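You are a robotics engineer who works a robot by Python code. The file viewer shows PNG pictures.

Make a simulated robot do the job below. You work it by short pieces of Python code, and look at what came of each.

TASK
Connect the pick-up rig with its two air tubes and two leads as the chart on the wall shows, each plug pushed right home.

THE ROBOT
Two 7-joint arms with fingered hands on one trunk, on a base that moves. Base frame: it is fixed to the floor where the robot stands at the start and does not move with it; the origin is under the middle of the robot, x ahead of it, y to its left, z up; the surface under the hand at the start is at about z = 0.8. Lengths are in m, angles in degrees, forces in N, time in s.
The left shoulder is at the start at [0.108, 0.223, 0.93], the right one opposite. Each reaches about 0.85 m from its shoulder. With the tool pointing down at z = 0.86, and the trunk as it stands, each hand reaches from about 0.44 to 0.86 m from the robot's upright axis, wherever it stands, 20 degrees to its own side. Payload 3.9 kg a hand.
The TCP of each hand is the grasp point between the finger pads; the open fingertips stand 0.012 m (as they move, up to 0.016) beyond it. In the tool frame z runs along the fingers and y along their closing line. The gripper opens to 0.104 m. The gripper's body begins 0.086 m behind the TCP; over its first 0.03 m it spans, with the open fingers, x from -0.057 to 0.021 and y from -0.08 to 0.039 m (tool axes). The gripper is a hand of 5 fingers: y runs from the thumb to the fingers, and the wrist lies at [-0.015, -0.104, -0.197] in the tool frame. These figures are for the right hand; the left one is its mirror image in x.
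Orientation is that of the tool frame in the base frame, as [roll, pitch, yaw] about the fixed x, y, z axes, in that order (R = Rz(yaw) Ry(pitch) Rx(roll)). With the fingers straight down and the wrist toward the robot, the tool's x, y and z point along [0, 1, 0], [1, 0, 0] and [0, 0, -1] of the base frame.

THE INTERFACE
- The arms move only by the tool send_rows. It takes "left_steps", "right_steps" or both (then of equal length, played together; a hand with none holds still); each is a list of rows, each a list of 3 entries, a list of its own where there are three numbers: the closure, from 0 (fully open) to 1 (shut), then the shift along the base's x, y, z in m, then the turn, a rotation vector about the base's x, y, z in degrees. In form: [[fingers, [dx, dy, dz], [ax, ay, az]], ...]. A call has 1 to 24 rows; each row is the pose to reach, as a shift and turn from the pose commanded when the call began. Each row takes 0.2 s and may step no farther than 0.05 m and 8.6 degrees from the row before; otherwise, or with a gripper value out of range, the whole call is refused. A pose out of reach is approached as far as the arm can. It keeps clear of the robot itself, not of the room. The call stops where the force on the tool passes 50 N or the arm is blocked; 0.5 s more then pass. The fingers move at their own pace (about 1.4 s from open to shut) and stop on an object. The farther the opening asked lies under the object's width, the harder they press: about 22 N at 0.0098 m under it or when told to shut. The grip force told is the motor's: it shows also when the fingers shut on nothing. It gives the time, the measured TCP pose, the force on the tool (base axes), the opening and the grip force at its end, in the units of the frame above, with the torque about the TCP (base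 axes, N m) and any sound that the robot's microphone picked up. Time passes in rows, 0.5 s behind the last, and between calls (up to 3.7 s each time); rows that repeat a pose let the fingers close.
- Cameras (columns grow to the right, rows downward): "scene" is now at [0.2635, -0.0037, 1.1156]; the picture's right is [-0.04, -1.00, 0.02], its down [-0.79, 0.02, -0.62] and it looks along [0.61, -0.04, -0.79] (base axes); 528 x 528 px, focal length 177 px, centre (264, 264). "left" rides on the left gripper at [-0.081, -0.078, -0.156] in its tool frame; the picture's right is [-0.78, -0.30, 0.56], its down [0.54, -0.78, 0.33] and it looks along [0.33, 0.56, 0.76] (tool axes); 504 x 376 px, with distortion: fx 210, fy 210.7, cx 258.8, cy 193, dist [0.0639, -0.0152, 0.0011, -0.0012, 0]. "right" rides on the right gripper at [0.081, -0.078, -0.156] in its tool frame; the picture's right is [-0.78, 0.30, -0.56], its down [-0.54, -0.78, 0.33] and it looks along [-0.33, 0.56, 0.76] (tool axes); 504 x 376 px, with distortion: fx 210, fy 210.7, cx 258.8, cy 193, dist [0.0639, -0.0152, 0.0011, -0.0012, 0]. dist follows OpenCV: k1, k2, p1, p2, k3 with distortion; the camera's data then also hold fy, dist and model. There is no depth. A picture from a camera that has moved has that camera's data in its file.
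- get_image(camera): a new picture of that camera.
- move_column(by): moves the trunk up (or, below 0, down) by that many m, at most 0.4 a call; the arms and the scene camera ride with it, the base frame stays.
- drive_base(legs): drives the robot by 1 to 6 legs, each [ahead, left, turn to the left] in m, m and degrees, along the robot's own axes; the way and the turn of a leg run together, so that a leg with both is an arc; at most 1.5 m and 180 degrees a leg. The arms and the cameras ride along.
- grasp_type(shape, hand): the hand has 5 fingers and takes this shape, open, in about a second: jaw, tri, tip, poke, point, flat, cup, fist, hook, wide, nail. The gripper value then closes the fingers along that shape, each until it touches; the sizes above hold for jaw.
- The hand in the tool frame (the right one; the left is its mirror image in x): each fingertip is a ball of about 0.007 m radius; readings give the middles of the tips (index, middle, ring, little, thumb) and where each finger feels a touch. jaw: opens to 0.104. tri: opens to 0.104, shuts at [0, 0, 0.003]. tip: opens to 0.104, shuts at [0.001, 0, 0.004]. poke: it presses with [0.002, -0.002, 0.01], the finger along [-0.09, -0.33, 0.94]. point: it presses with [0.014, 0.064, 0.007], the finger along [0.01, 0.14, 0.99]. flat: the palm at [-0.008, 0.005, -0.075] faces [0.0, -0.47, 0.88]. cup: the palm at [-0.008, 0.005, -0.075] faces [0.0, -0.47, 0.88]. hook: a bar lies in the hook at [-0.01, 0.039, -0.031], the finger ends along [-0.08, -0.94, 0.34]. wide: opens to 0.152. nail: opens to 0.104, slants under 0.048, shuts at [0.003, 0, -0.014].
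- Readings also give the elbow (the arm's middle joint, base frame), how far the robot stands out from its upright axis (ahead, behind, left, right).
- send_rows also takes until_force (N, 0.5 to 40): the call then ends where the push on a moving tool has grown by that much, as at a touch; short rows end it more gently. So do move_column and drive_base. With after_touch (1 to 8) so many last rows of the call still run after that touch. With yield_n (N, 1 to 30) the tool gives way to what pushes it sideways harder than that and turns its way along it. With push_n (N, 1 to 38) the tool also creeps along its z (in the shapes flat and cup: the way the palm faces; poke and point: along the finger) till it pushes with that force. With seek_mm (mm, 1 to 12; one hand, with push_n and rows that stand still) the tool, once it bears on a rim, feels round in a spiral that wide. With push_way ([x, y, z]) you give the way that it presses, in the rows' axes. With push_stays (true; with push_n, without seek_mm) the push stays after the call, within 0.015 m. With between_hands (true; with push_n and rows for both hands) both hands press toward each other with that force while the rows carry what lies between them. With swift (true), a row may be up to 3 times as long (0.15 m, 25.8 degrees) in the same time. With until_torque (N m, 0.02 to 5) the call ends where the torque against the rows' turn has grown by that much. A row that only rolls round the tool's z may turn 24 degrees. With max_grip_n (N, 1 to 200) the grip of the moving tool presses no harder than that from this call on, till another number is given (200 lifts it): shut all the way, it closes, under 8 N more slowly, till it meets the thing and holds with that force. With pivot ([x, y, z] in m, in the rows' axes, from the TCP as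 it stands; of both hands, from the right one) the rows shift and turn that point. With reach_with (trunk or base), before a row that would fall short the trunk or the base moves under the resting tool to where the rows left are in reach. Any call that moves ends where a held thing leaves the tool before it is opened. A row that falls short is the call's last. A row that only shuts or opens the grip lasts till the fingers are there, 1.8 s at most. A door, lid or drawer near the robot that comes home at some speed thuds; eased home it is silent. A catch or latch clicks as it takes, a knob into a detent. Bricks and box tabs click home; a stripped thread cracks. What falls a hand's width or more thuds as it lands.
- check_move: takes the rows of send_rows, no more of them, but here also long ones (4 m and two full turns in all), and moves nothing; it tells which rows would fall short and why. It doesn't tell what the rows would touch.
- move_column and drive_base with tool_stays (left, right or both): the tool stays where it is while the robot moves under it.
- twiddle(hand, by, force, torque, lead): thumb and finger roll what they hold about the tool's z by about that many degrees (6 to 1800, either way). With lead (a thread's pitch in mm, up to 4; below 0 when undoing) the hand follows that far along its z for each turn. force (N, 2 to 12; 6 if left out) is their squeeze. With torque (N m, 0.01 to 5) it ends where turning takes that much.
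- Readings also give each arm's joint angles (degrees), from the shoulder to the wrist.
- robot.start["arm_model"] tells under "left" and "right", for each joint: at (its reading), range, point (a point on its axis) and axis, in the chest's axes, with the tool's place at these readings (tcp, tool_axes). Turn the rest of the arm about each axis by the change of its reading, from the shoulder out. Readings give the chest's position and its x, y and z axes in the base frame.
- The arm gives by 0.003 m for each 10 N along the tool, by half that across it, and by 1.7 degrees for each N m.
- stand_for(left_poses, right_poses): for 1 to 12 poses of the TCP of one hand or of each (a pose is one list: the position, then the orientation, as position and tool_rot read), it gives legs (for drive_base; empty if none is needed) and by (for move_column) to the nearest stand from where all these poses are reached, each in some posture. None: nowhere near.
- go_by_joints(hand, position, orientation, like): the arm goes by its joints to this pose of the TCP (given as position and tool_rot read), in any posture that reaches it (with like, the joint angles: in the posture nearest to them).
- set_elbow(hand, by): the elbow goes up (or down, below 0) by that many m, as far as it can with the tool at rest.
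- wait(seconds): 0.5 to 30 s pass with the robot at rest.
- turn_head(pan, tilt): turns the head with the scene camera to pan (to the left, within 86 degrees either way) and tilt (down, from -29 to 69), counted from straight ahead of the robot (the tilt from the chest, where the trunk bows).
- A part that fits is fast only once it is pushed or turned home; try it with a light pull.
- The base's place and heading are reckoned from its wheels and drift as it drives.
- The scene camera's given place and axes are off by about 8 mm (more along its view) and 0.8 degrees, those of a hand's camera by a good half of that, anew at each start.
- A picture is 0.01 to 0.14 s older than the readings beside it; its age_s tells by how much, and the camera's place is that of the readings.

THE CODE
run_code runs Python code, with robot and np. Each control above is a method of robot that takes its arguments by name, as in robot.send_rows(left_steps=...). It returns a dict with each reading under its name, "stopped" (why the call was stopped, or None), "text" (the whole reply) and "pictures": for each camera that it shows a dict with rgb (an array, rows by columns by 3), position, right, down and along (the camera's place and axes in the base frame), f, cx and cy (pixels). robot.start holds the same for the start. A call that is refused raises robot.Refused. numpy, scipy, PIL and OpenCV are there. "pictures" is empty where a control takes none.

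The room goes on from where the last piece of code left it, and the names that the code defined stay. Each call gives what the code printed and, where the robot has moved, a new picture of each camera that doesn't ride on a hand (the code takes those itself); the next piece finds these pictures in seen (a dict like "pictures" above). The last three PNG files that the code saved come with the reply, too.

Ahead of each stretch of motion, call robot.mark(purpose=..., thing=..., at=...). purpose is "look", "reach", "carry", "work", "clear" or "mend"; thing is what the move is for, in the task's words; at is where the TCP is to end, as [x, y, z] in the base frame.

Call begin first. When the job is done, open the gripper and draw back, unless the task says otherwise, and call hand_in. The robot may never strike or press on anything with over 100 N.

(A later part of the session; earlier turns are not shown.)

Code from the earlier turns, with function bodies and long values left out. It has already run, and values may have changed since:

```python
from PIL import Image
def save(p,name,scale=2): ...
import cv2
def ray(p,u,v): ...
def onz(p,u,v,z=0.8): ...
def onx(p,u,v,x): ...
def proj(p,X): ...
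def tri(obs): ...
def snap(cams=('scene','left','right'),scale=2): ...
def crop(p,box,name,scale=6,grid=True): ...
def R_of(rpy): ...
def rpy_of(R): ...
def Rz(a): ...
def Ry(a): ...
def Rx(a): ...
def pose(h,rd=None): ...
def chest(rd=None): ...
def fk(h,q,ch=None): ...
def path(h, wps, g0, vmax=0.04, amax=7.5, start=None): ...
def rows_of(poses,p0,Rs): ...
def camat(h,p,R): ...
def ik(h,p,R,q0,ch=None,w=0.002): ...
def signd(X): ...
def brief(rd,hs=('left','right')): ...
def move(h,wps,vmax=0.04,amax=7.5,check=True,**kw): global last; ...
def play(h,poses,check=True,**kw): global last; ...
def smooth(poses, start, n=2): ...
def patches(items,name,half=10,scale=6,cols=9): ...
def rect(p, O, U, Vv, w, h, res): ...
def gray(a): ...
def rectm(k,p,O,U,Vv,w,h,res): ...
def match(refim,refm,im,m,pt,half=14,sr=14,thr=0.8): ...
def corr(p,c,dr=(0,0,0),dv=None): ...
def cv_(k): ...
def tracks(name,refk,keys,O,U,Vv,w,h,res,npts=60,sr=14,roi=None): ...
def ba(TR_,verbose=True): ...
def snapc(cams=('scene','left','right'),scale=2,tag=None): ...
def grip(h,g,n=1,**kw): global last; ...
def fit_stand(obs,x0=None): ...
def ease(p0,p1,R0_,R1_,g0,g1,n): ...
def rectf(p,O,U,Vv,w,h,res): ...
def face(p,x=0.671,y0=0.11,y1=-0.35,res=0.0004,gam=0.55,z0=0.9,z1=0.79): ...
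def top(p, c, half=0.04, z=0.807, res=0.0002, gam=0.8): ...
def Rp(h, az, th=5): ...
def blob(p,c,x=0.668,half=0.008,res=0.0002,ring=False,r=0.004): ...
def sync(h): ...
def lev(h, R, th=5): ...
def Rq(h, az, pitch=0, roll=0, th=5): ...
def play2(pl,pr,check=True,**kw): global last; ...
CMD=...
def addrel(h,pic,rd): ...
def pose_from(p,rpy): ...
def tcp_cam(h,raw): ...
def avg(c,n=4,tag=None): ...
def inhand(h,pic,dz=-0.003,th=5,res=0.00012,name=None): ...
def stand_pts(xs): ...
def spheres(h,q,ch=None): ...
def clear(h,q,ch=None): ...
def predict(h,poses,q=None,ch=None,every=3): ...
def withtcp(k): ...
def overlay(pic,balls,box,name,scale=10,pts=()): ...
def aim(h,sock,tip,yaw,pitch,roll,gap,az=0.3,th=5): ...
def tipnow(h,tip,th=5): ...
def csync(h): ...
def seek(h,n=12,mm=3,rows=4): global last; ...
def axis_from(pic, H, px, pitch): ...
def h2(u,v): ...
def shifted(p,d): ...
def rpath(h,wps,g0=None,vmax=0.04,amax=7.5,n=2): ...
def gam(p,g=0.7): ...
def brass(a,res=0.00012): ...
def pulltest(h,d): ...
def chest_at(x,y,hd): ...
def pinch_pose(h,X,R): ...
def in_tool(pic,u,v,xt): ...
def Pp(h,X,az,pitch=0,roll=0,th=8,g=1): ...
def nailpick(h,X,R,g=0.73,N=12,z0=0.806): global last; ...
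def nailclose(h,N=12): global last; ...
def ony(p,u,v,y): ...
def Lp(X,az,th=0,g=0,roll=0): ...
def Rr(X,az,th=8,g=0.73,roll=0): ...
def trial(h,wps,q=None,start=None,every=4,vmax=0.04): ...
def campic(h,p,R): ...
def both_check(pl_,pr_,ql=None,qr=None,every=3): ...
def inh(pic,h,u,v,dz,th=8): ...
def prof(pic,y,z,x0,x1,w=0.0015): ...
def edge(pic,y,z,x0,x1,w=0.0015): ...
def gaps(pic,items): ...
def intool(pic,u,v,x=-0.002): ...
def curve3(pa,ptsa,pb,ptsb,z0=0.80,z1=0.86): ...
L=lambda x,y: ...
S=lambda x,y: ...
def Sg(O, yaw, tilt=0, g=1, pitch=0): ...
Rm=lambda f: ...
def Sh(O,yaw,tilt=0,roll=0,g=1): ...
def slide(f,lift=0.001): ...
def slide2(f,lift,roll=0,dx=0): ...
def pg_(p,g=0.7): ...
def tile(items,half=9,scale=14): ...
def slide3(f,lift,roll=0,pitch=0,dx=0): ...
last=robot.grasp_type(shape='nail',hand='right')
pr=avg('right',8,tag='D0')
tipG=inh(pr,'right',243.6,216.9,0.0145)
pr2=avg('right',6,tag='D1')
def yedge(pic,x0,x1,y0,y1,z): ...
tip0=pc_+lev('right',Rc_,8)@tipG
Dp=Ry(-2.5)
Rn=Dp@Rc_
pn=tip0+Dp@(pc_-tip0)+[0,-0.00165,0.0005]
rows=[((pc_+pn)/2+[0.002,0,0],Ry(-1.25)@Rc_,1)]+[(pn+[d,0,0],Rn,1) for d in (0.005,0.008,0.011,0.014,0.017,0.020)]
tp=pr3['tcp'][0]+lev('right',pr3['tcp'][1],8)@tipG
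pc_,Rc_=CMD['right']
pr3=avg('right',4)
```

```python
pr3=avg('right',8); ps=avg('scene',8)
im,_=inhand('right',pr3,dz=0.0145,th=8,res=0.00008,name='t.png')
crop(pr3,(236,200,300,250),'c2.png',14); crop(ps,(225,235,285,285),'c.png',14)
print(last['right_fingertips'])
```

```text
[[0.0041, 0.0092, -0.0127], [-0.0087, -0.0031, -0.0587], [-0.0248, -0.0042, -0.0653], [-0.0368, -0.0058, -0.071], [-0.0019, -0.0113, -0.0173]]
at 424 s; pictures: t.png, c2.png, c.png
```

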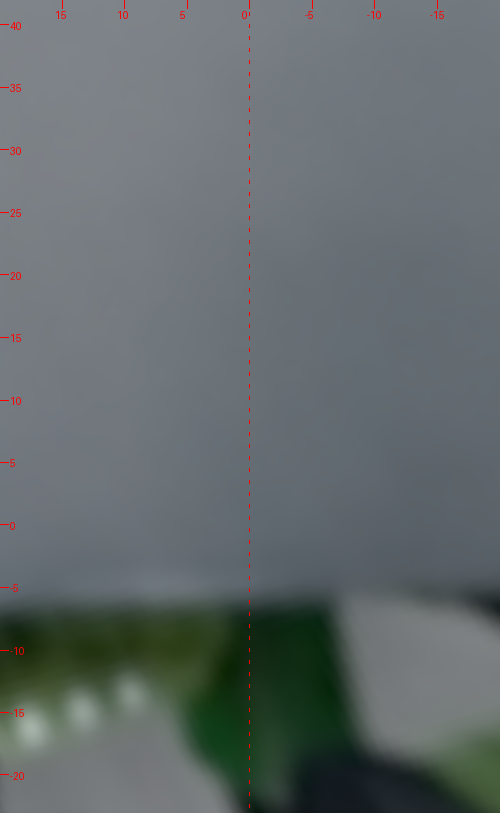

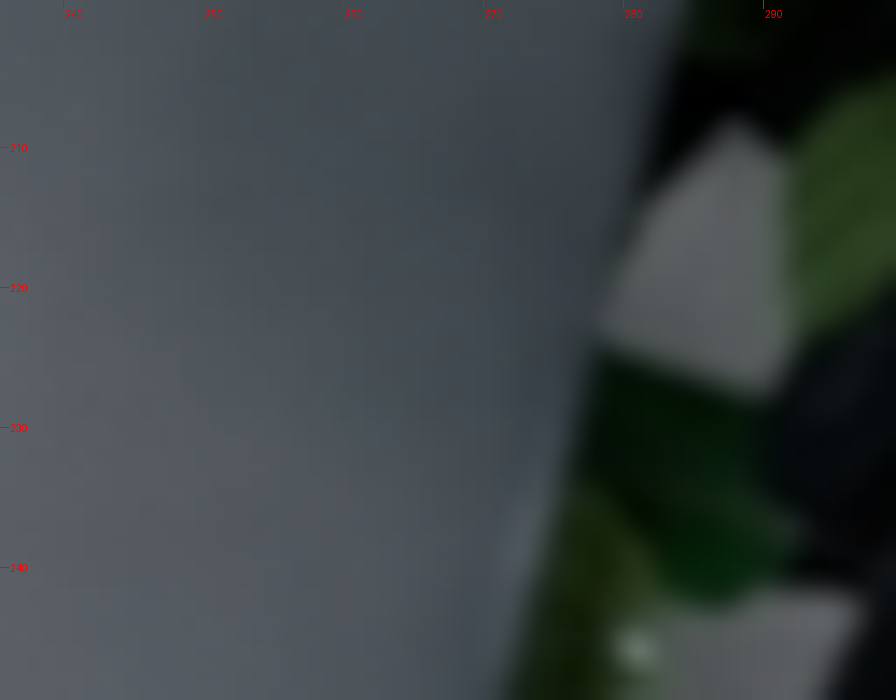

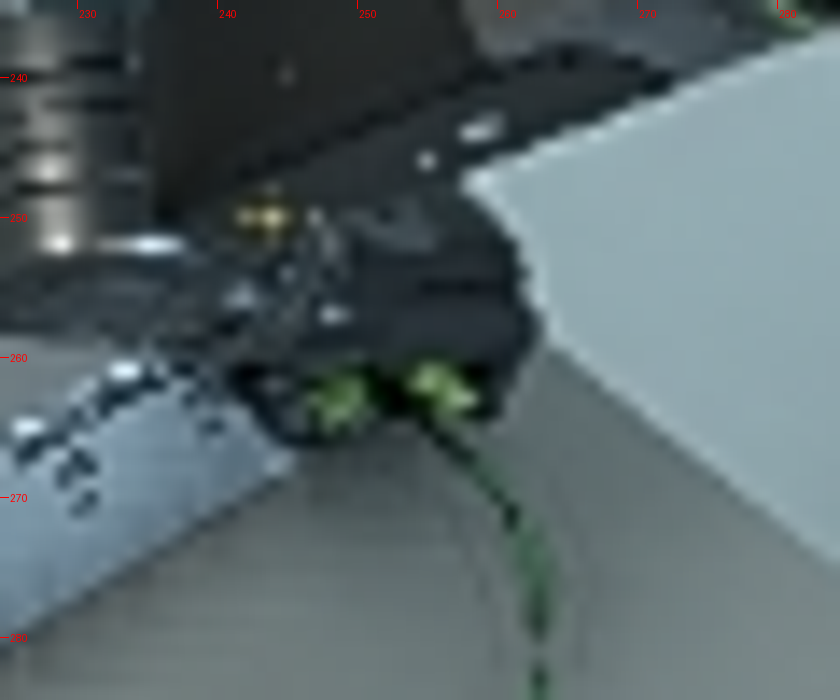

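```python
pc_,Rc_=CMD['right']
rows=[(pc_+[0,0.0018,0],Rz(-1.5)@Rc_,1),(pc_+[0,0.0035,0],Rz(-3)@Rc_,1),(pc_+[0.001,0.0035,0],Rz(-3)@Rc_,1)]
r_=play('right',rows,check=False,until_force=10)
pr3=avg('right',5); print(pr3['tcp'][0],CMD['right'][0]); print(last['right_fingertips'])
Image.fromarray(top(pr3,(0.66,-0.5407),half=0.03,z=0.84,res=0.00008)).save('t.png')
```

```text
right p [0.6585, -0.5429, 0.8264] rot [179.9, -10.6, -4.2] F [-17.2, -3.2, 1.4] T [0.02, -0.19, -0.08] w 0.0056 ff 21.9 q [85.1, 34.1, -120.5, 71.5, -117.9, 78.3, -32.8]
t 425.1 stopped None {'right_touch': [[0.0024, 0.0056, -0.0137], None, None, None, [-0.001, -0.0067, -0.0151]], "right joints allow a turn about the tool's z of": [60.0, -140.0], 'heard': 'snap'}
[ 0.6601 -0.5433  0.8259] [ 0.6684 -0.542   0.8258]
[[0.0041, 0.0092, -0.0127], [-0.0087, -0.0031, -0.0587], [-0.0248, -0.0042, -0.0653], [-0.0368, -0.0058, -0.071], [-0.0019, -0.0113, -0.0173]]
at 425 s; pictures: scene, t.png
```

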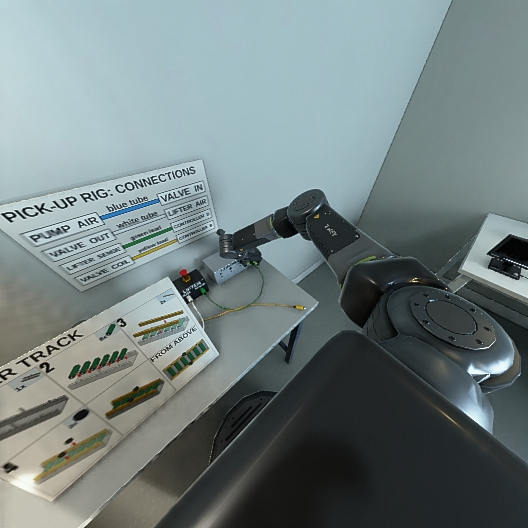

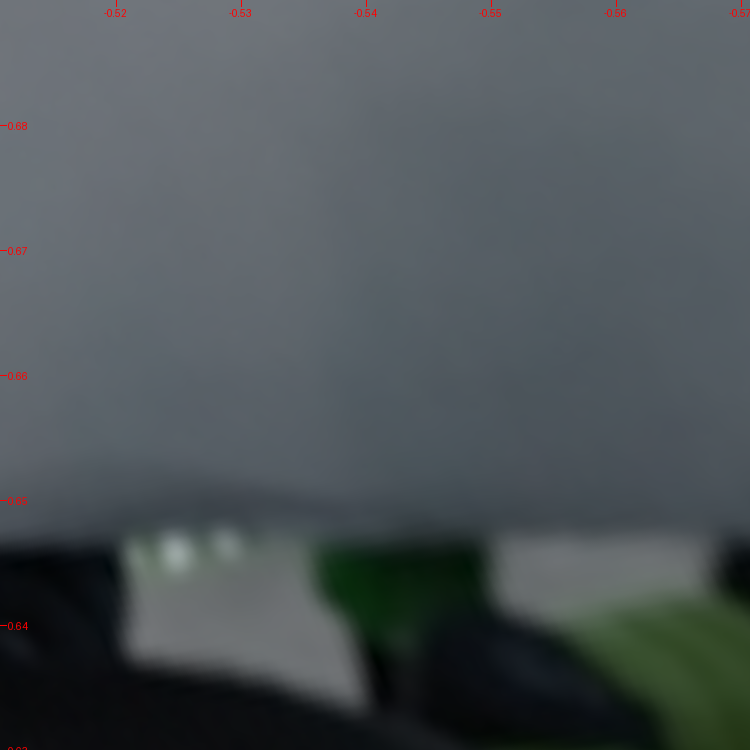

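```python
pc_,Rc_=CMD['right']; PD=(pc_.copy(),Rc_.copy())
d=0.0155
r_=play('right',[(pc_+[-d*0.35,-0.0003,0],Rc_,1),(pc_+[-d*0.7,-0.0006,0],Rc_,1)]+[(pc_+[-d,-0.0008,0],Rc_,1)]*3,check=False)
pr3=avg('right',5); print(pr3['tcp'][0],CMD['right'][0]); print(last['right_fingertips'])
Image.fromarray(top(pr3,(0.66,-0.5407),half=0.03,z=0.84,res=0.00008)).save('t.png')
```

```text
right p [0.6567, -0.5428, 0.8257] rot [180.0, -10.8, -4.3] F [6.7, -4.2, 1.6] T [0.1, 0.09, -0.04] w 0.0055 ff 22.3 q [85.5, 35.3, -120.6, 74.4, -118.7, 79.0, -31.0]
t 426.3 stopped None {'left_mean force': [-0.03, -0.09, 0.07], 'right_mean force': [4.81, -4.64, 1.52], 'right_touch': [[0.0046, 0.0059, -0.013], None, None, None, [0.0008, -0.0079, -0.0151]], "right joints allow a turn about the tool's z of": [80.0, -140.0]}
[ 0.6575 -0.542   0.8257] [ 0.6529 -0.5428  0.8258]
[[0.0041, 0.0092, -0.0127], [-0.0087, -0.0031, -0.0587], [-0.0248, -0.0042, -0.0653], [-0.0368, -0.0058, -0.071], [0.0019, -0.012, -0.0169]]
at 426 s; pictures: scene, t.png
```

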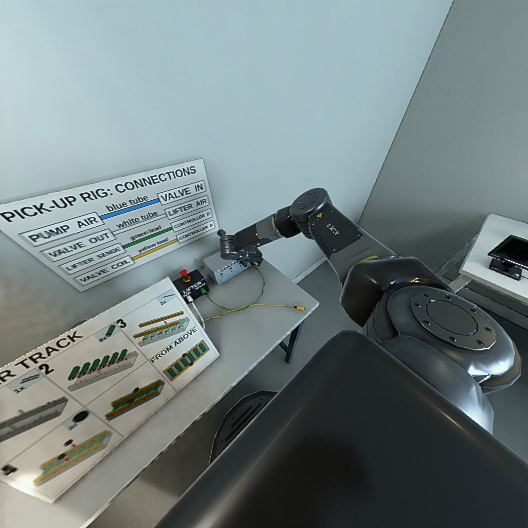

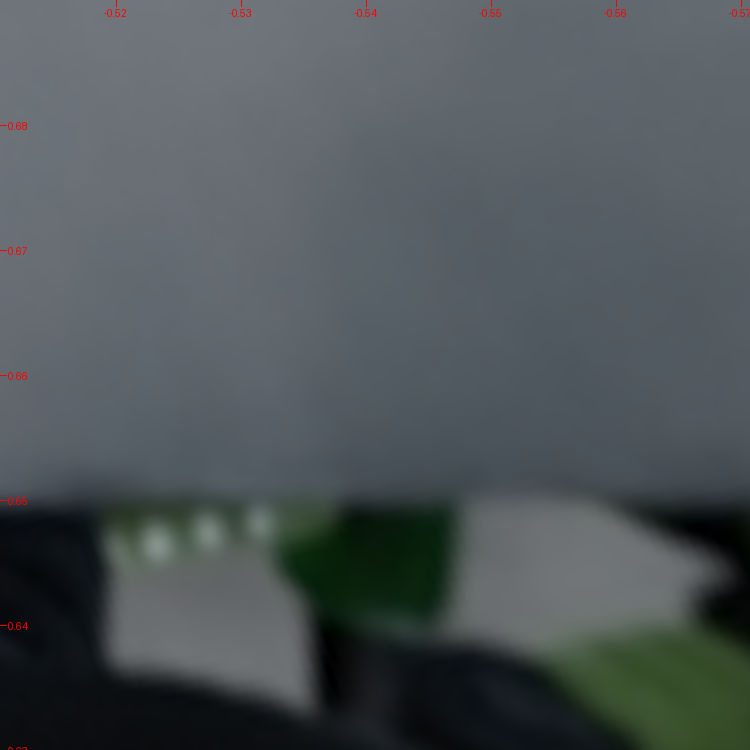

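```python
ps=avg('scene',8)
Image.fromarray(np.hstack([top(ps,(0.50,-0.44),half=0.2,z=0.803,res=0.0005)[:780],top(ps,(0.37,-0.545),half=0.059,z=0.8075,res=0.00015)[:780]])).save('t.png')
```

```text
at 426 s; pictures: t.png
```

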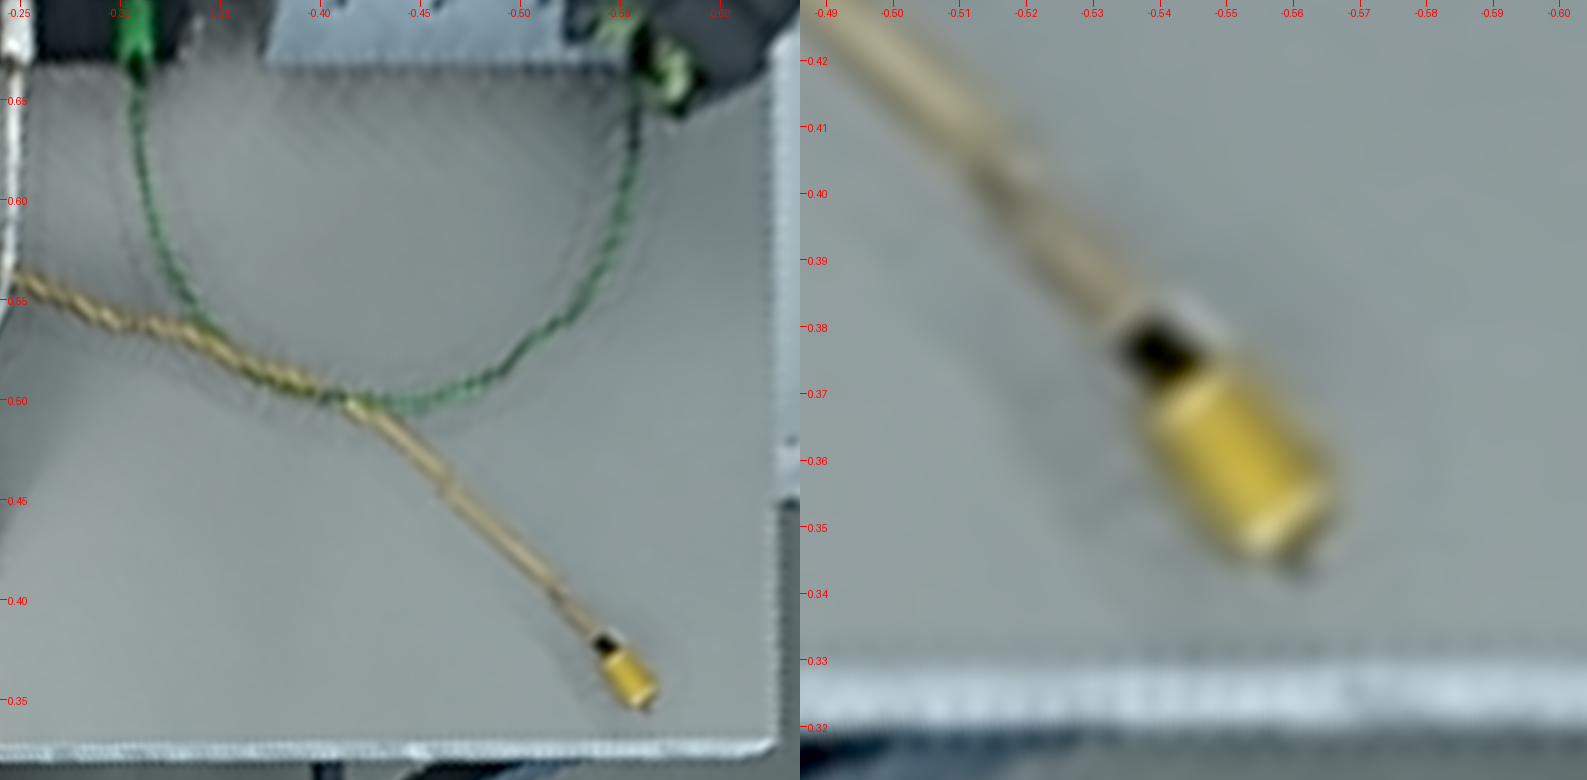

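```python
pc_,Rc_=CMD['right']; pu=pc_+[0.003,-0.0022,0]
up=-Rc_[:,2]
rel=[(pu,Rc_,1),(pu,Rc_,0.76),(pu+0.012*up+[-0.002,0,0],Rc_,0.76),(pu+0.035*up+[-0.008,0,0],Rc_,0.75)]
Xy=np.array([0.362,-0.5495,0.8075]); hovY=Pp('right',Xy+[0,0,0.05],-144,g=0.73)
st=(rel[-1][0],Rc_)
bY=smooth(path('right',[Rr((0.60,-0.545,0.885),-16,g=0.73),Rr((0.47,-0.545,0.885),-80,g=0.73),hovY],0.75,vmax=0.04,amax=8.3,start=st),st,2)
print(len(bY)); qq=predict('right',rel+bY,every=3)
assert abs(rpy_of(bY[-1][1])[2]+144)<1
robot.mark(purpose='clear',thing='green lead plug',at=list(map(float,rel[-1][0])))
r_=play('right',rel,check=False)
if not r_['stopped']:
    robot.mark(purpose='reach',thing='yellow lead, free plug',at=list(map(float,pinch_pose('right',Xy,hovY[1]))))
    r_=play('right',bY)
pr=avg('right',5); ps=avg('scene',4); save(pr,'r.png',2)
Image.fromarray(top(pr,(0.365,-0.55),half=0.04,z=0.8075,res=0.0001)).save('t.png'); crop(ps,(170,230,330,340),'c.png',6)
```

```text
18
0 [ 0.656 -0.545  0.826] [  85.   35. -121.   73. -119.   79.  -32.] 0.0 0.0 elb [ 0.4  -0.57  1.18] {'ctrl': (0.0, 'hand')}
3 [ 0.641 -0.544  0.86 ] [  90.   39. -121.   82. -118.   83.  -31.] 0.0 0.0 elb [ 0.39 -0.59  1.2 ] {'ctrl': (0.029, 'hand')}
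6 [ 0.584 -0.545  0.884] [  92.   42. -118.   87. -107.   96.  -16.] 0.0 0.0 elb [ 0.38 -0.6   1.21] {}
9 [ 0.535 -0.545  0.885] [  90.   44. -115.   87.  -96.  102.    4.] 0.0 0.0 elb [ 0.37 -0.61  1.21] {}
12 [ 0.486 -0.545  0.885] [  88.   49. -112.   89.  -84.  103.   23.] 0.0 0.0 elb [ 0.35 -0.63  1.2 ] {}
15 [ 0.443 -0.546  0.874] [  86.   56. -111.   91.  -75.   99.   41.] 0.0 0.0 elb [ 0.32 -0.66  1.19] {}
18 [ 0.403 -0.547  0.858] [  83.   65. -110.   95.  -68.   90.   56.] 0.0 0.0 elb [ 0.27 -0.68  1.19] {}
21 [ 0.363 -0.549  0.842] [  80.   75. -111.  100.  -63.   77.   69.] 0.0 0.0 elb [ 0.22 -0.71  1.19] {}
right p [0.6418, -0.543, 0.8584] rot [179.9, -10.8, -4.3] F [-0.3, 0.3, -0.4] T [0.03, 0.0, 0.01] w 0.0258 ff 0.0 q [89.7, 39.1, -120.4, 81.5, -118.4, 82.5, -30.6]
t 428.3 stopped None {"right joints allow a turn about the tool's z of": [230.0, -120.0]}
right p [0.3633, -0.5456, 0.8418] rot [-179.5, -7.9, -143.8] F [0.4, 0.4, 0.5] T [0.0, 0.01, -0.01] w 0.0276 ff 0.0 q [77.4, 75.2, -108.5, 100.2, -64.2, 77.2, 69.8]
t 433.0 stopped None {"right joints allow a turn about the tool's z of": [90.0, -200.0]}
at 433 s; pictures: scene, r.png, t.png, c.png
```

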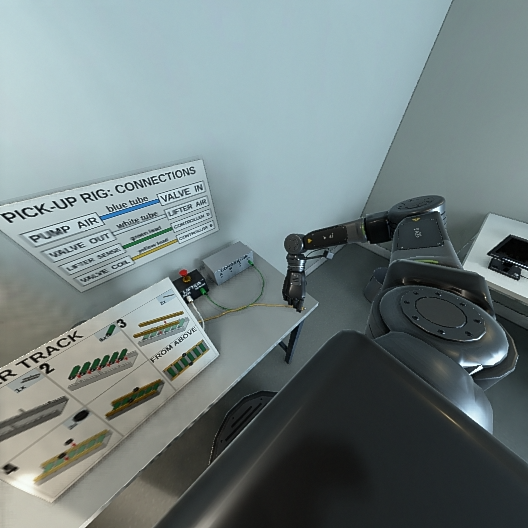

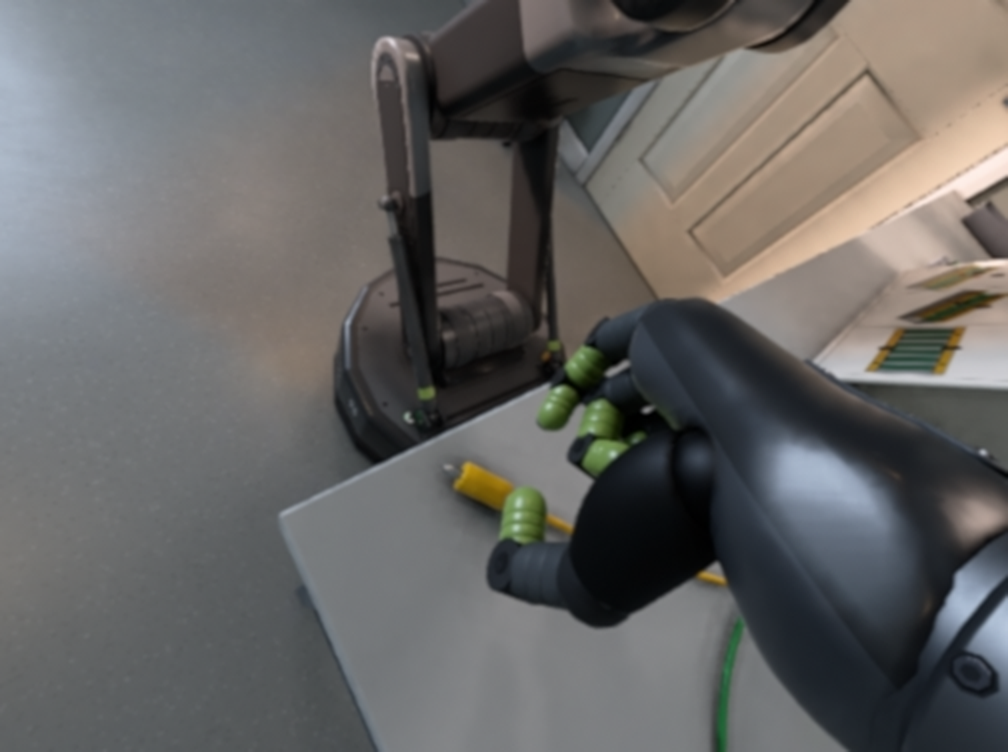

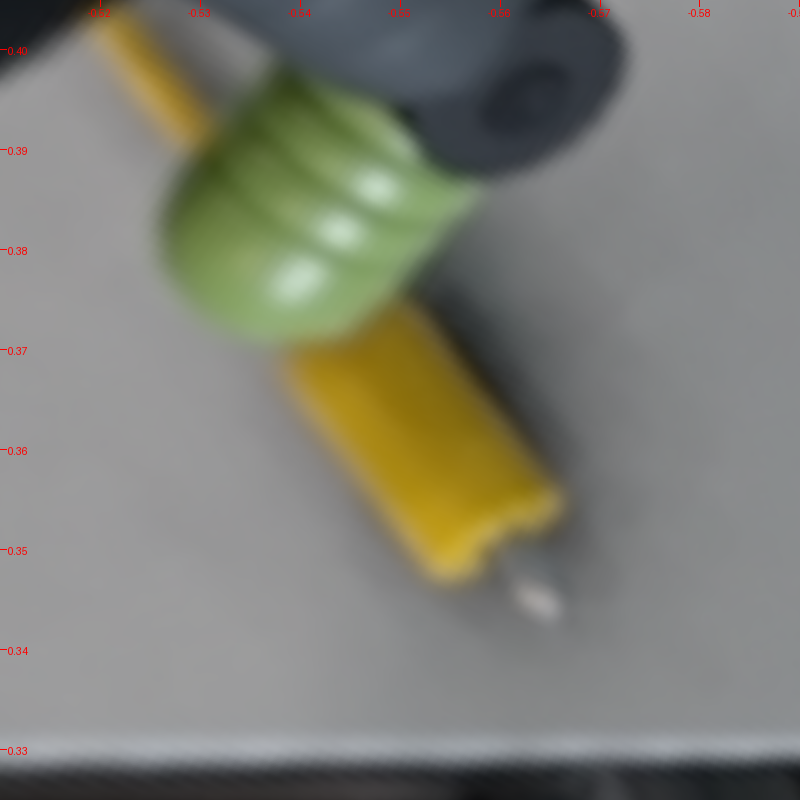

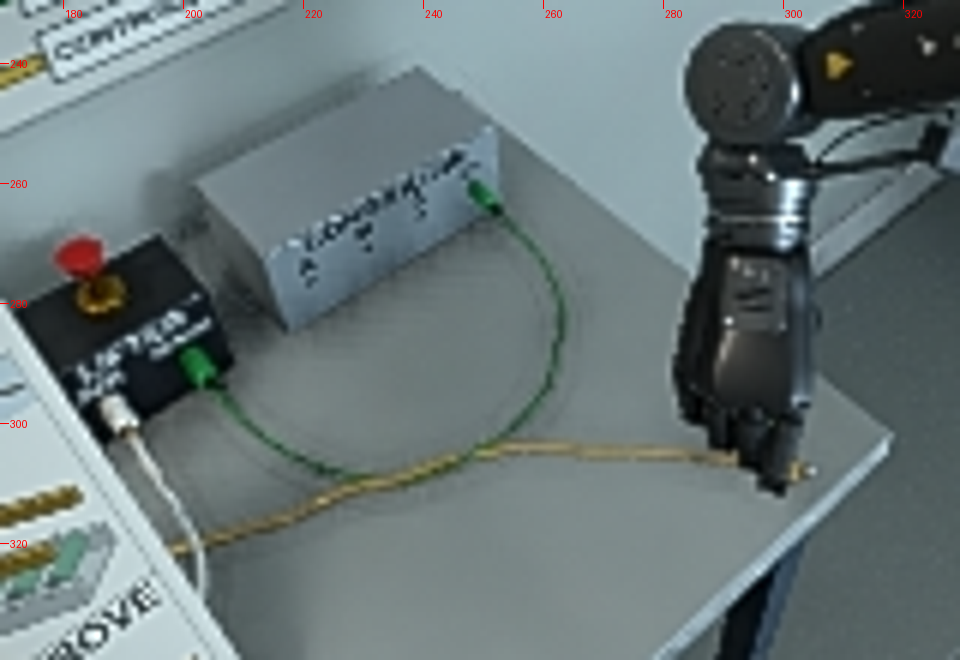

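```python
print(pr['tcp'][0],CMD['right'][0])
Ry_=Rq('right',-143,0,0,8); assert abs(rpy_of(Ry_)[2]+143)<1
pic=nailpick('right',(0.3639,-0.5508),Ry_)
pr=avg('right',3); print(pr['tcp'][0])
im,_=inhand('right',pr,dz=0.8075-pr['tcp'][0][2],th=8,res=0.00008,name='t.png'); print(last['right_fingertips'])
```

```text
[ 0.3623 -0.546   0.8406] [ 0.3627 -0.549   0.8424]
right p [0.3654, -0.5468, 0.8025] rot [-179.6, -8.0, -142.9] F [-1.1, 0.1, -1.2] T [-0.01, -0.03, -0.02] w 0.0276 ff 0.0 q [72.7, 71.1, -109.4, 94.7, -64.1, 73.3, 65.7]
t 434.0 stopped None {"right joints allow a turn about the tool's z of": [80.0, -190.0]}
right p [0.3653, -0.5469, 0.7941] rot [-179.6, -8.0, -142.9] F [-0.6, 0.0, 1.3] T [0.01, 0.02, -0.01] w 0.0276 ff 0.1 q [71.5, 70.5, -109.4, 94.0, -64.2, 72.2, 65.2]
t 435.4 stopped stopped in row 4 (right hand): the force on the tool changed by as much as was asked; the commanded pose now lies on the row's line, as far along as the tool got {'right_touch': [[0.0012, 0.0212, -0.0071], None, None, None, None], "right joints allow a turn about the tool's z of": [80.0, -190.0], 'stopped in row 4 (right hand)': "the force on the tool changed by as much as was asked; the commanded pose now lies on the row's line, as far along as the tool got"}
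[ 0.3635 -0.5462  0.7926]
[[0.0024, 0.021, -0.0138], [-0.0081, -0.0038, -0.0464], [-0.0245, -0.008, -0.0551], [-0.0361, -0.0081, -0.0615], [0.0021, -0.0212, -0.0158]]
at 435 s; pictures: scene, t.png
```

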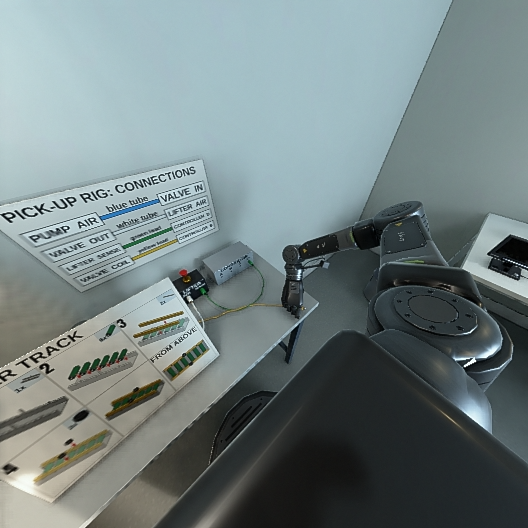

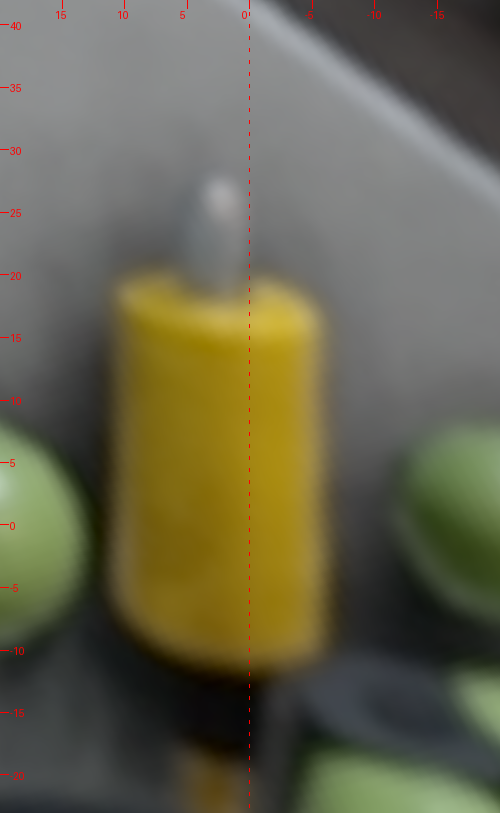

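```python
pic=nailclose('right',12)
im,_=inhand('right',pic,dz=0.0155,th=8,res=0.00008,name='t.png')
py_,Rpy_=CMD['right']
liftY=[(py_+[0,0,dz],Rpy_,1) for dz in (0.008,0.018,0.032)]
st=(liftY[-1][0],Rpy_)
bB=smooth(path('right',[Rr((0.395,-0.535,0.860),-115,g=1),Rr((0.47,-0.49,0.868),-55,g=1),Rr((0.555,-0.448,0.836),0,g=1)],1,vmax=0.035,amax=7.9,start=st),st,2)
print(len(bB),[round(rpy_of(r[1])[2]) for r in bB]); qq=predict('right',liftY+bB+[Rr((0.60,-0.447,0.826),0),Rr((0.655,-0.447,0.826),0)],every=3)
```

```text
right p [0.3653, -0.5477, 0.7923] rot [-179.6, -7.8, -143.0] F [0.8, -0.9, 4.5] T [0.05, 0.02, -0.03] w 0.0085 ff 12.1 q [71.3, 70.3, -109.4, 93.7, -64.1, 72.1, 65.0]
t 437.5 stopped None {'left_mean force': [0.05, -0.21, -0.09], 'right_mean force': [0.85, -0.31, 4.23], 'right_touch': [[0.0038, 0.0066, -0.0128], None, None, None, [0.0041, -0.0076, -0.0158]], "right joints allow a turn about the tool's z of": [80.0, -190.0]}
[[0.0048, 0.0091, -0.014], [-0.0085, -0.0033, -0.0565], [-0.0249, -0.0068, -0.0627], [-0.0363, -0.0072, -0.0683], [0.0031, -0.013, -0.0157]]
19 [-136, -129, -122, -115, -107, -100, -92, -85, -77, -70, -62, -55, -47, -39, -31, -24, -16, -8, 0]
0 [ 0.364 -0.548  0.8  ] [  72.   71. -109.   94.  -64.   73.   65.] 0.0 0.0 elb [ 0.23 -0.7   1.17] {}
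3 [ 0.371 -0.545  0.833] [  76.   71. -108.   97.  -66.   80.   65.] 0.0 0.0 elb [ 0.24 -0.7   1.18] {}
6 [ 0.396 -0.534  0.857] [  81.   63. -108.   97.  -71.   91.   56.] 0.0 0.0 elb [ 0.27 -0.68  1.18] {}
9 [ 0.423 -0.518  0.863] [  83.   55. -109.   97.  -77.   97.   45.] 0.0 0.0 elb [ 0.32 -0.65  1.18] {}
12 [ 0.451 -0.501  0.866] [  85.   48. -111.   98.  -85.  101.   32.] 0.0 0.0 elb [ 0.35 -0.63  1.19] {}
15 [ 0.482 -0.484  0.863] [  86.   42. -114.   99.  -95.  102.   18.] 0.0 0.0 elb [ 0.37 -0.6   1.19] {}
18 [ 0.519 -0.466  0.85 ] [  87.   37. -118.   99. -107.   98.    2.] 0.0 0.0 elb [ 0.39 -0.58  1.19] {}
21 [ 0.555 -0.448  0.836] [  88.   34. -122.   99. -118.   90.  -14.] 0.0 0.0 elb [ 0.4  -0.57  1.2 ] {}
23 [ 0.655 -0.447  0.826] [  85.   24. -120.   72. -115.   84.  -30.] 0.0 0.0 elb [ 0.42 -0.52  1.18] {'ctrl': (0.001, 'hand')}
at 438 s; pictures: scene, t.png
```

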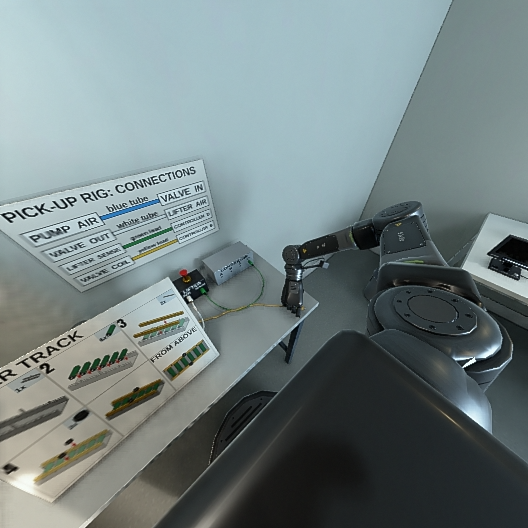

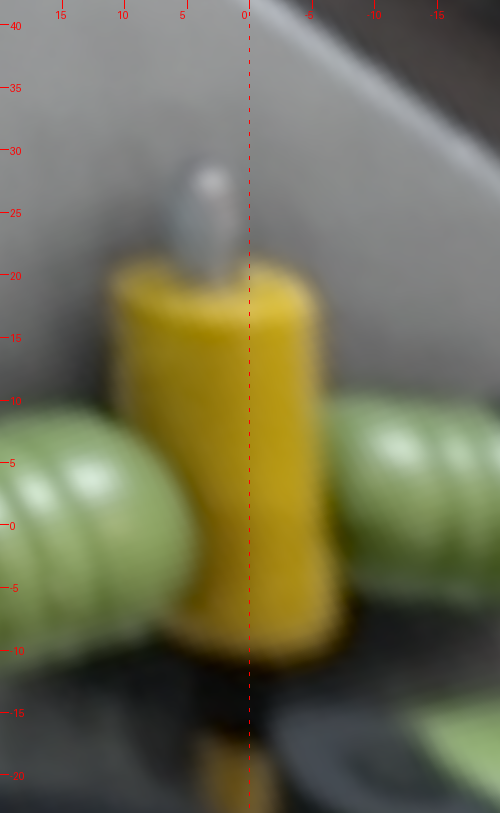

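```python
robot.mark(purpose='carry',thing='yellow lead plug to CONTROLLER B',at=[0.630,-0.447,0.825])
r_=play('right',liftY+bB)
pr=avg('right',8,tag='B0'); ps=avg('scene',3); save(pr,'r.png',2)
im,_=inhand('right',pr,dz=0.0145,th=8,res=0.00008,name='t.png')
Image.fromarray(top(ps,(0.50,-0.44),half=0.2,z=0.803,res=0.0005)).save('c.png')
print(pr['tcp'][0],CMD['right'][0],pr['position'])
for nm,y in(('A',-0.396),('B',-0.4445),('C',-0.4925)):
    uv0=proj(pr,[0.669,y,0.84])[0]
    if 8<uv0[0]<496 and 8<uv0[1]<368:
        X,mx=blob(pr,(y,0.84),x=0.669,r=0.0028); uv=proj(pr,X)[0]; print(nm,X,mx,uv,onz(pr,*uv,0.84))
```

```text
right p [0.5554, -0.4451, 0.8351] rot [179.8, -7.8, -0.1] F [0.2, 0.0, 1.1] T [0.02, 0.04, -0.01] w 0.007 ff 12.3 q [87.0, 35.0, -120.7, 100.4, -119.3, 91.6, -14.1]
t 443.3 stopped None {'right_touch': [[0.0048, 0.0046, -0.0134], None, None, None, [0.0037, -0.0075, -0.0149]], "right joints allow a turn about the tool's z of": [210.0, -70.0]}
[ 0.5559 -0.4455  0.8348] [ 0.555 -0.448  0.836] [ 0.6164 -0.3685  0.994 ]
A [ 0.669  -0.3982  0.835 ] 0.6919311285018921 [ 82.5808 218.3957] [ 0.6673 -0.3973  0.84  ]
B [ 0.669  -0.4471  0.8362] 0.6792029142379761 [135.0414 161.714 ] [ 0.6677 -0.4452  0.84  ]
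C [ 0.669  -0.4961  0.8372] 0.6795426607131958 [170.9627 121.9668] [ 0.6681 -0.4938  0.84  ]
at 443 s; pictures: scene, r.png, t.png, c.png
```

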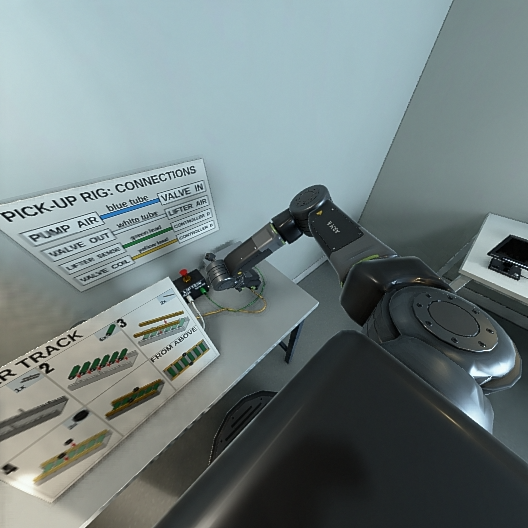

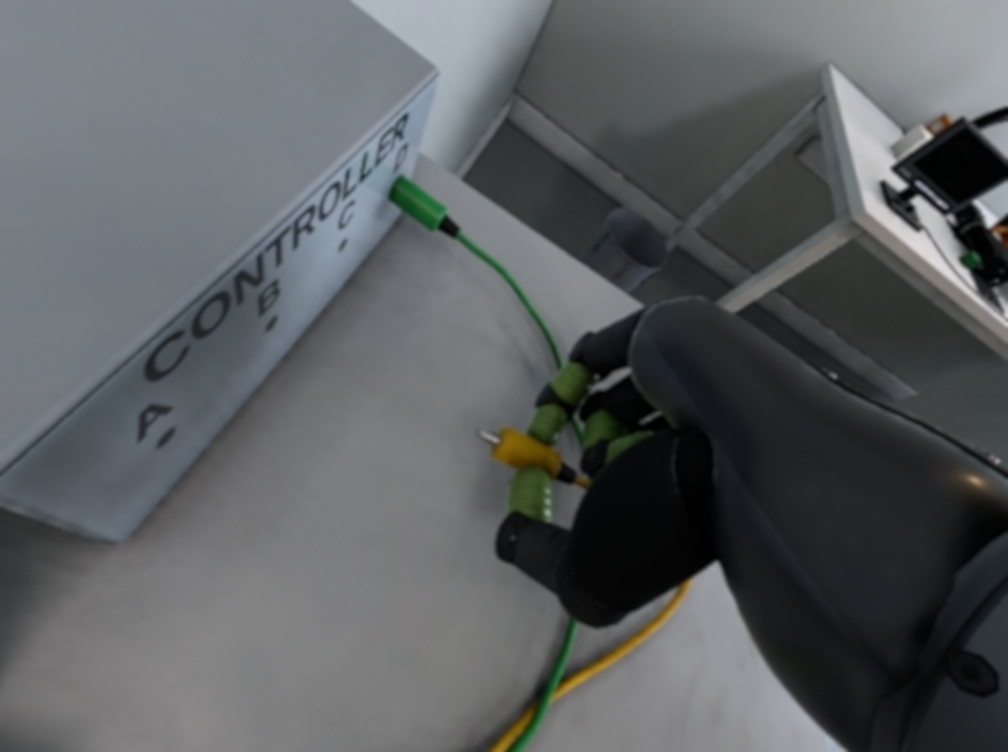

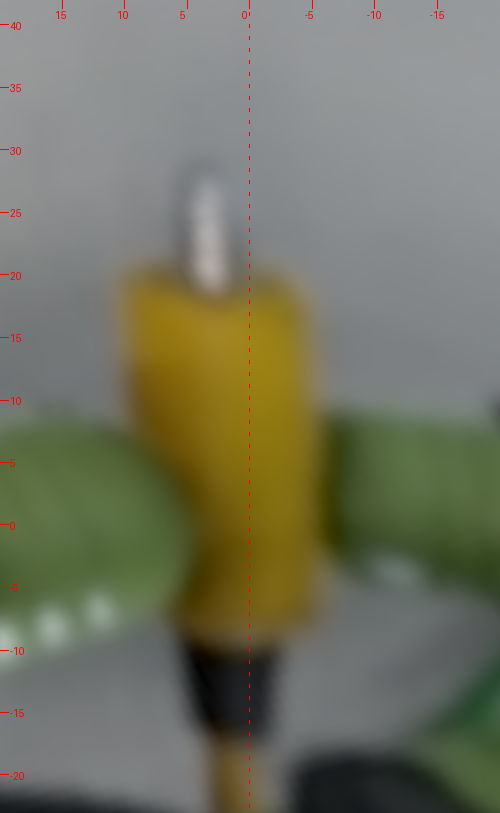

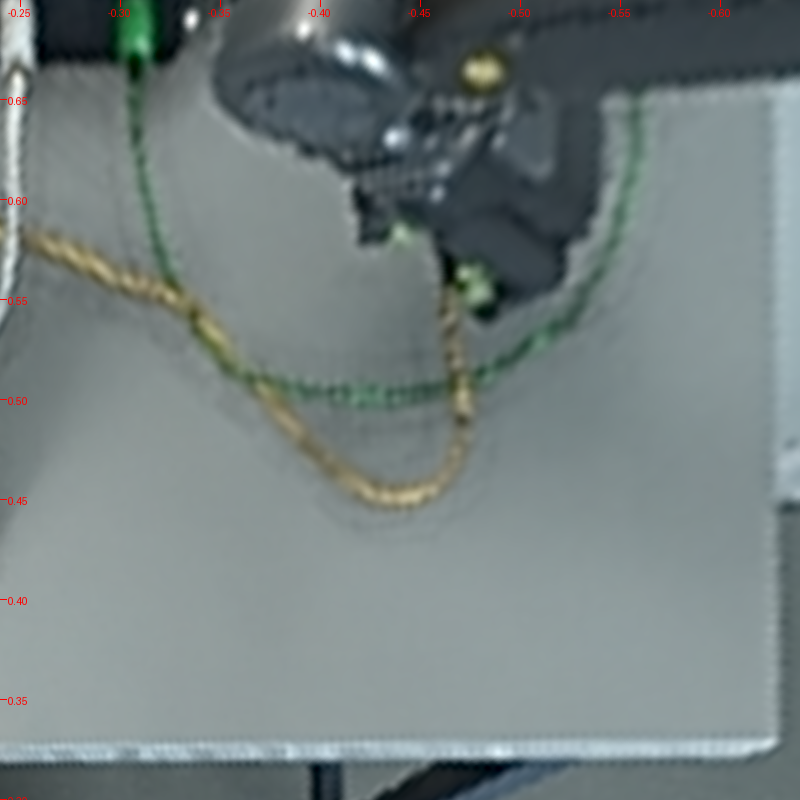

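```python
SB=np.array([0.6680,-0.4455,0.840])
crop(pr,(232,200,296,250),'c2.png',14)
tipY=np.array([0.0290,0.0035,0.0145])
pY,RY=aim('right',SB,tipY,4.0,-1.0,0,0.012,th=8); print(pY,rpy_of(RY))
pY=pY+[0,-0.001,0]
seg=ease(CMD['right'][0],pY,CMD['right'][1],RY,1,1,4)
r_=play('right',seg)
pr2=avg('right',8,tag='B1'); print(pr2['tcp'][0]-CMD['right'][0])
tp=pr2['tcp'][0]+lev('right',pr2['tcp'][1],8)@tipY; print('tip',tp)
Image.fromarray(np.hstack([top(pp,(0.655,-0.541),half=0.025,z=0.84,res=0.0001)[:495,:495] for pp in (pr,pr2)]+[top(pr2,(0.655,-0.4455),half=0.025,z=0.84,res=0.0001)[:495,:495]])).save('t.png'); save(pr2,'r.png',2)
for x in (0.675,0.69,0.71):
    print(x,[round(float(yedge(pp,x,x+0.006,-0.558,-0.577,0.886)),4) for pp in (pr,pr2)])
```

```text
[ 0.6271 -0.4472  0.825 ] [-179.9294   -8.9976   -3.7104]
right p [0.627, -0.4455, 0.8232] rot [-179.8, -8.7, -3.9] F [0.3, 0.7, 0.7] T [0.03, -0.04, 0.02] w 0.007 ff 12.0 q [84.3, 27.8, -117.9, 80.4, -116.3, 87.7, -22.3]
t 444.4 stopped None {'right_touch': [[0.0036, 0.0053, -0.0133], None, None, None, [0.0035, -0.0081, -0.0145]], "right joints allow a turn about the tool's z of": [210.0, -80.0]}
[ 0.0013  0.0016 -0.0019]
tip [ 0.6574 -0.445   0.838 ]
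0.675 [-0.5656, -0.5761]
0.69 [-0.5655, -0.5761]
0.71 [-0.5615, -0.5656]
at 444 s; pictures: scene, c2.png, t.png, r.png
```

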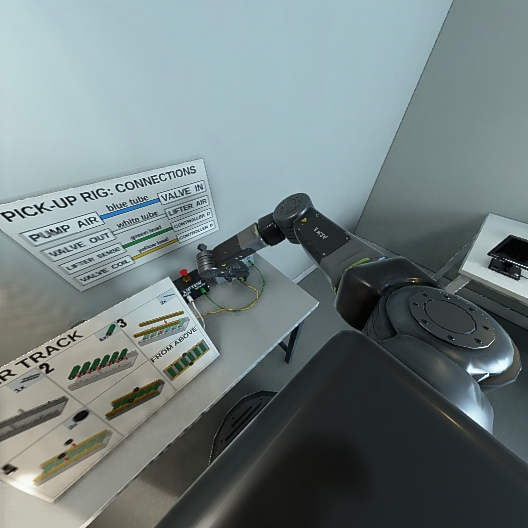

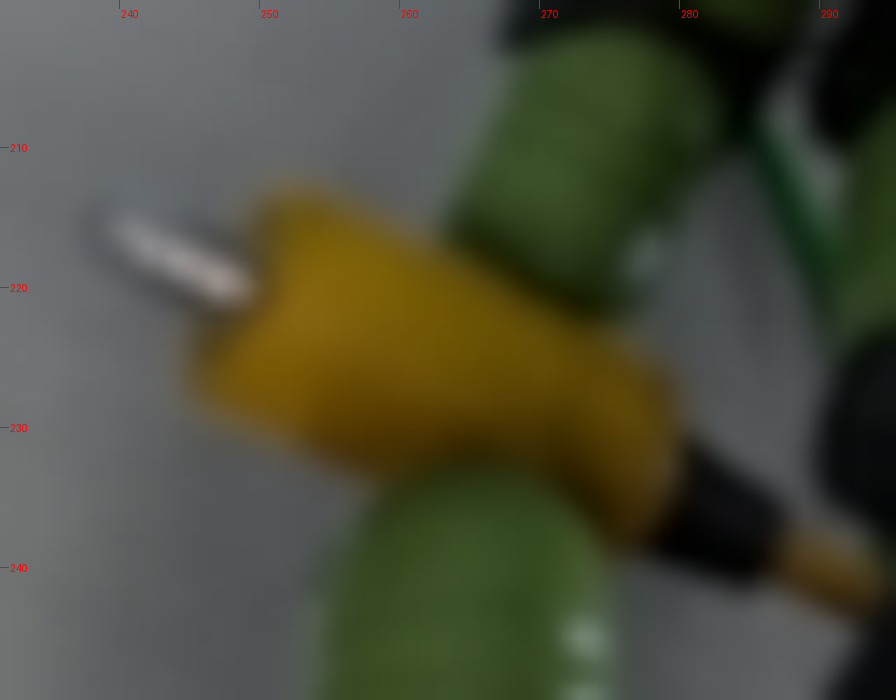

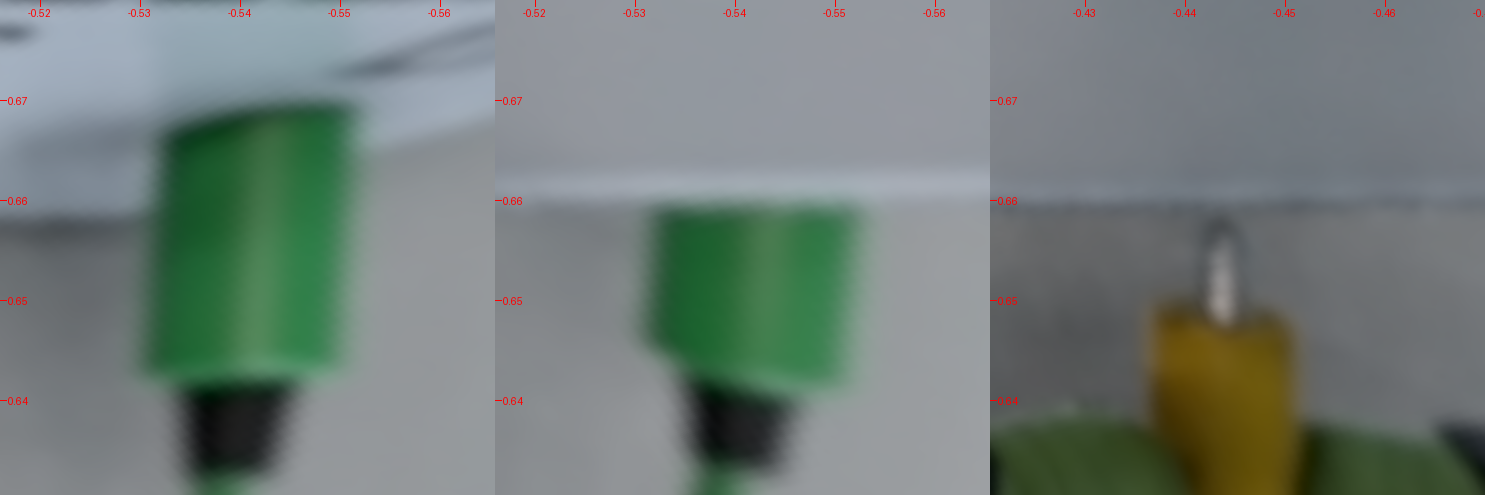

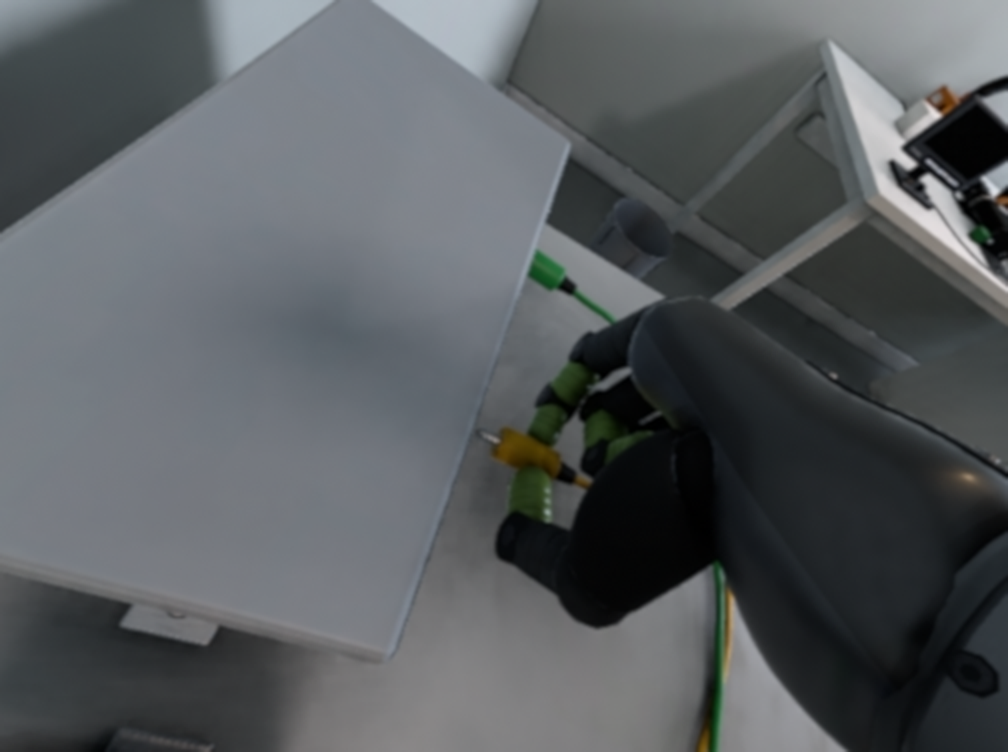

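```python
robot.mark(purpose='work',thing='yellow lead plug into CONTROLLER B',at=[0.649,-0.447,0.825])
pc_,Rc_=CMD['right']; cor=np.array([0,-0.0010,0.0019])
rows=[(pc_+cor*0.6+[0.002,0,0],Rc_,1)]+[(pc_+cor+[d,0,0],Rc_,1) for d in (0.005,0.008,0.011,0.014,0.017,0.020)]
r_=play('right',rows,until_force=5)
pr3=avg('right',5); tp=pr3['tcp'][0]+lev('right',pr3['tcp'][1],8)@tipY; print('tip',tp, CMD['right'][0])
Image.fromarray(top(pr3,(0.65,-0.4455),half=0.03,z=0.84,res=0.00008)).save('t.png')
```

```text
right p [0.6413, -0.4489, 0.8266] rot [-179.9, -8.9, -3.9] F [-0.8, 0.5, -1.0] T [0.04, 0.03, 0.01] w 0.0069 ff 11.7 q [84.2, 26.6, -117.5, 76.7, -115.9, 86.9, -24.8]
t 446.4 stopped stopped in row 7 (right hand): the force on the tool changed by as much as was asked; the commanded pose now lies on the row's line, as far along as the tool got {'right_touch': [[0.0043, 0.0054, -0.0148], None, None, None, [0.0043, -0.0096, -0.0142]], "right joints allow a turn about the tool's z of": [220.0, -140.0], 'stopped in row 7 (right hand)': "the force on the tool changed by as much as was asked; the commanded pose now lies on the row's line, as far along as the tool got"}
tip [ 0.6719 -0.4461  0.841 ] [ 0.6413 -0.4489  0.8266]
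at 446 s; pictures: scene, t.png
```

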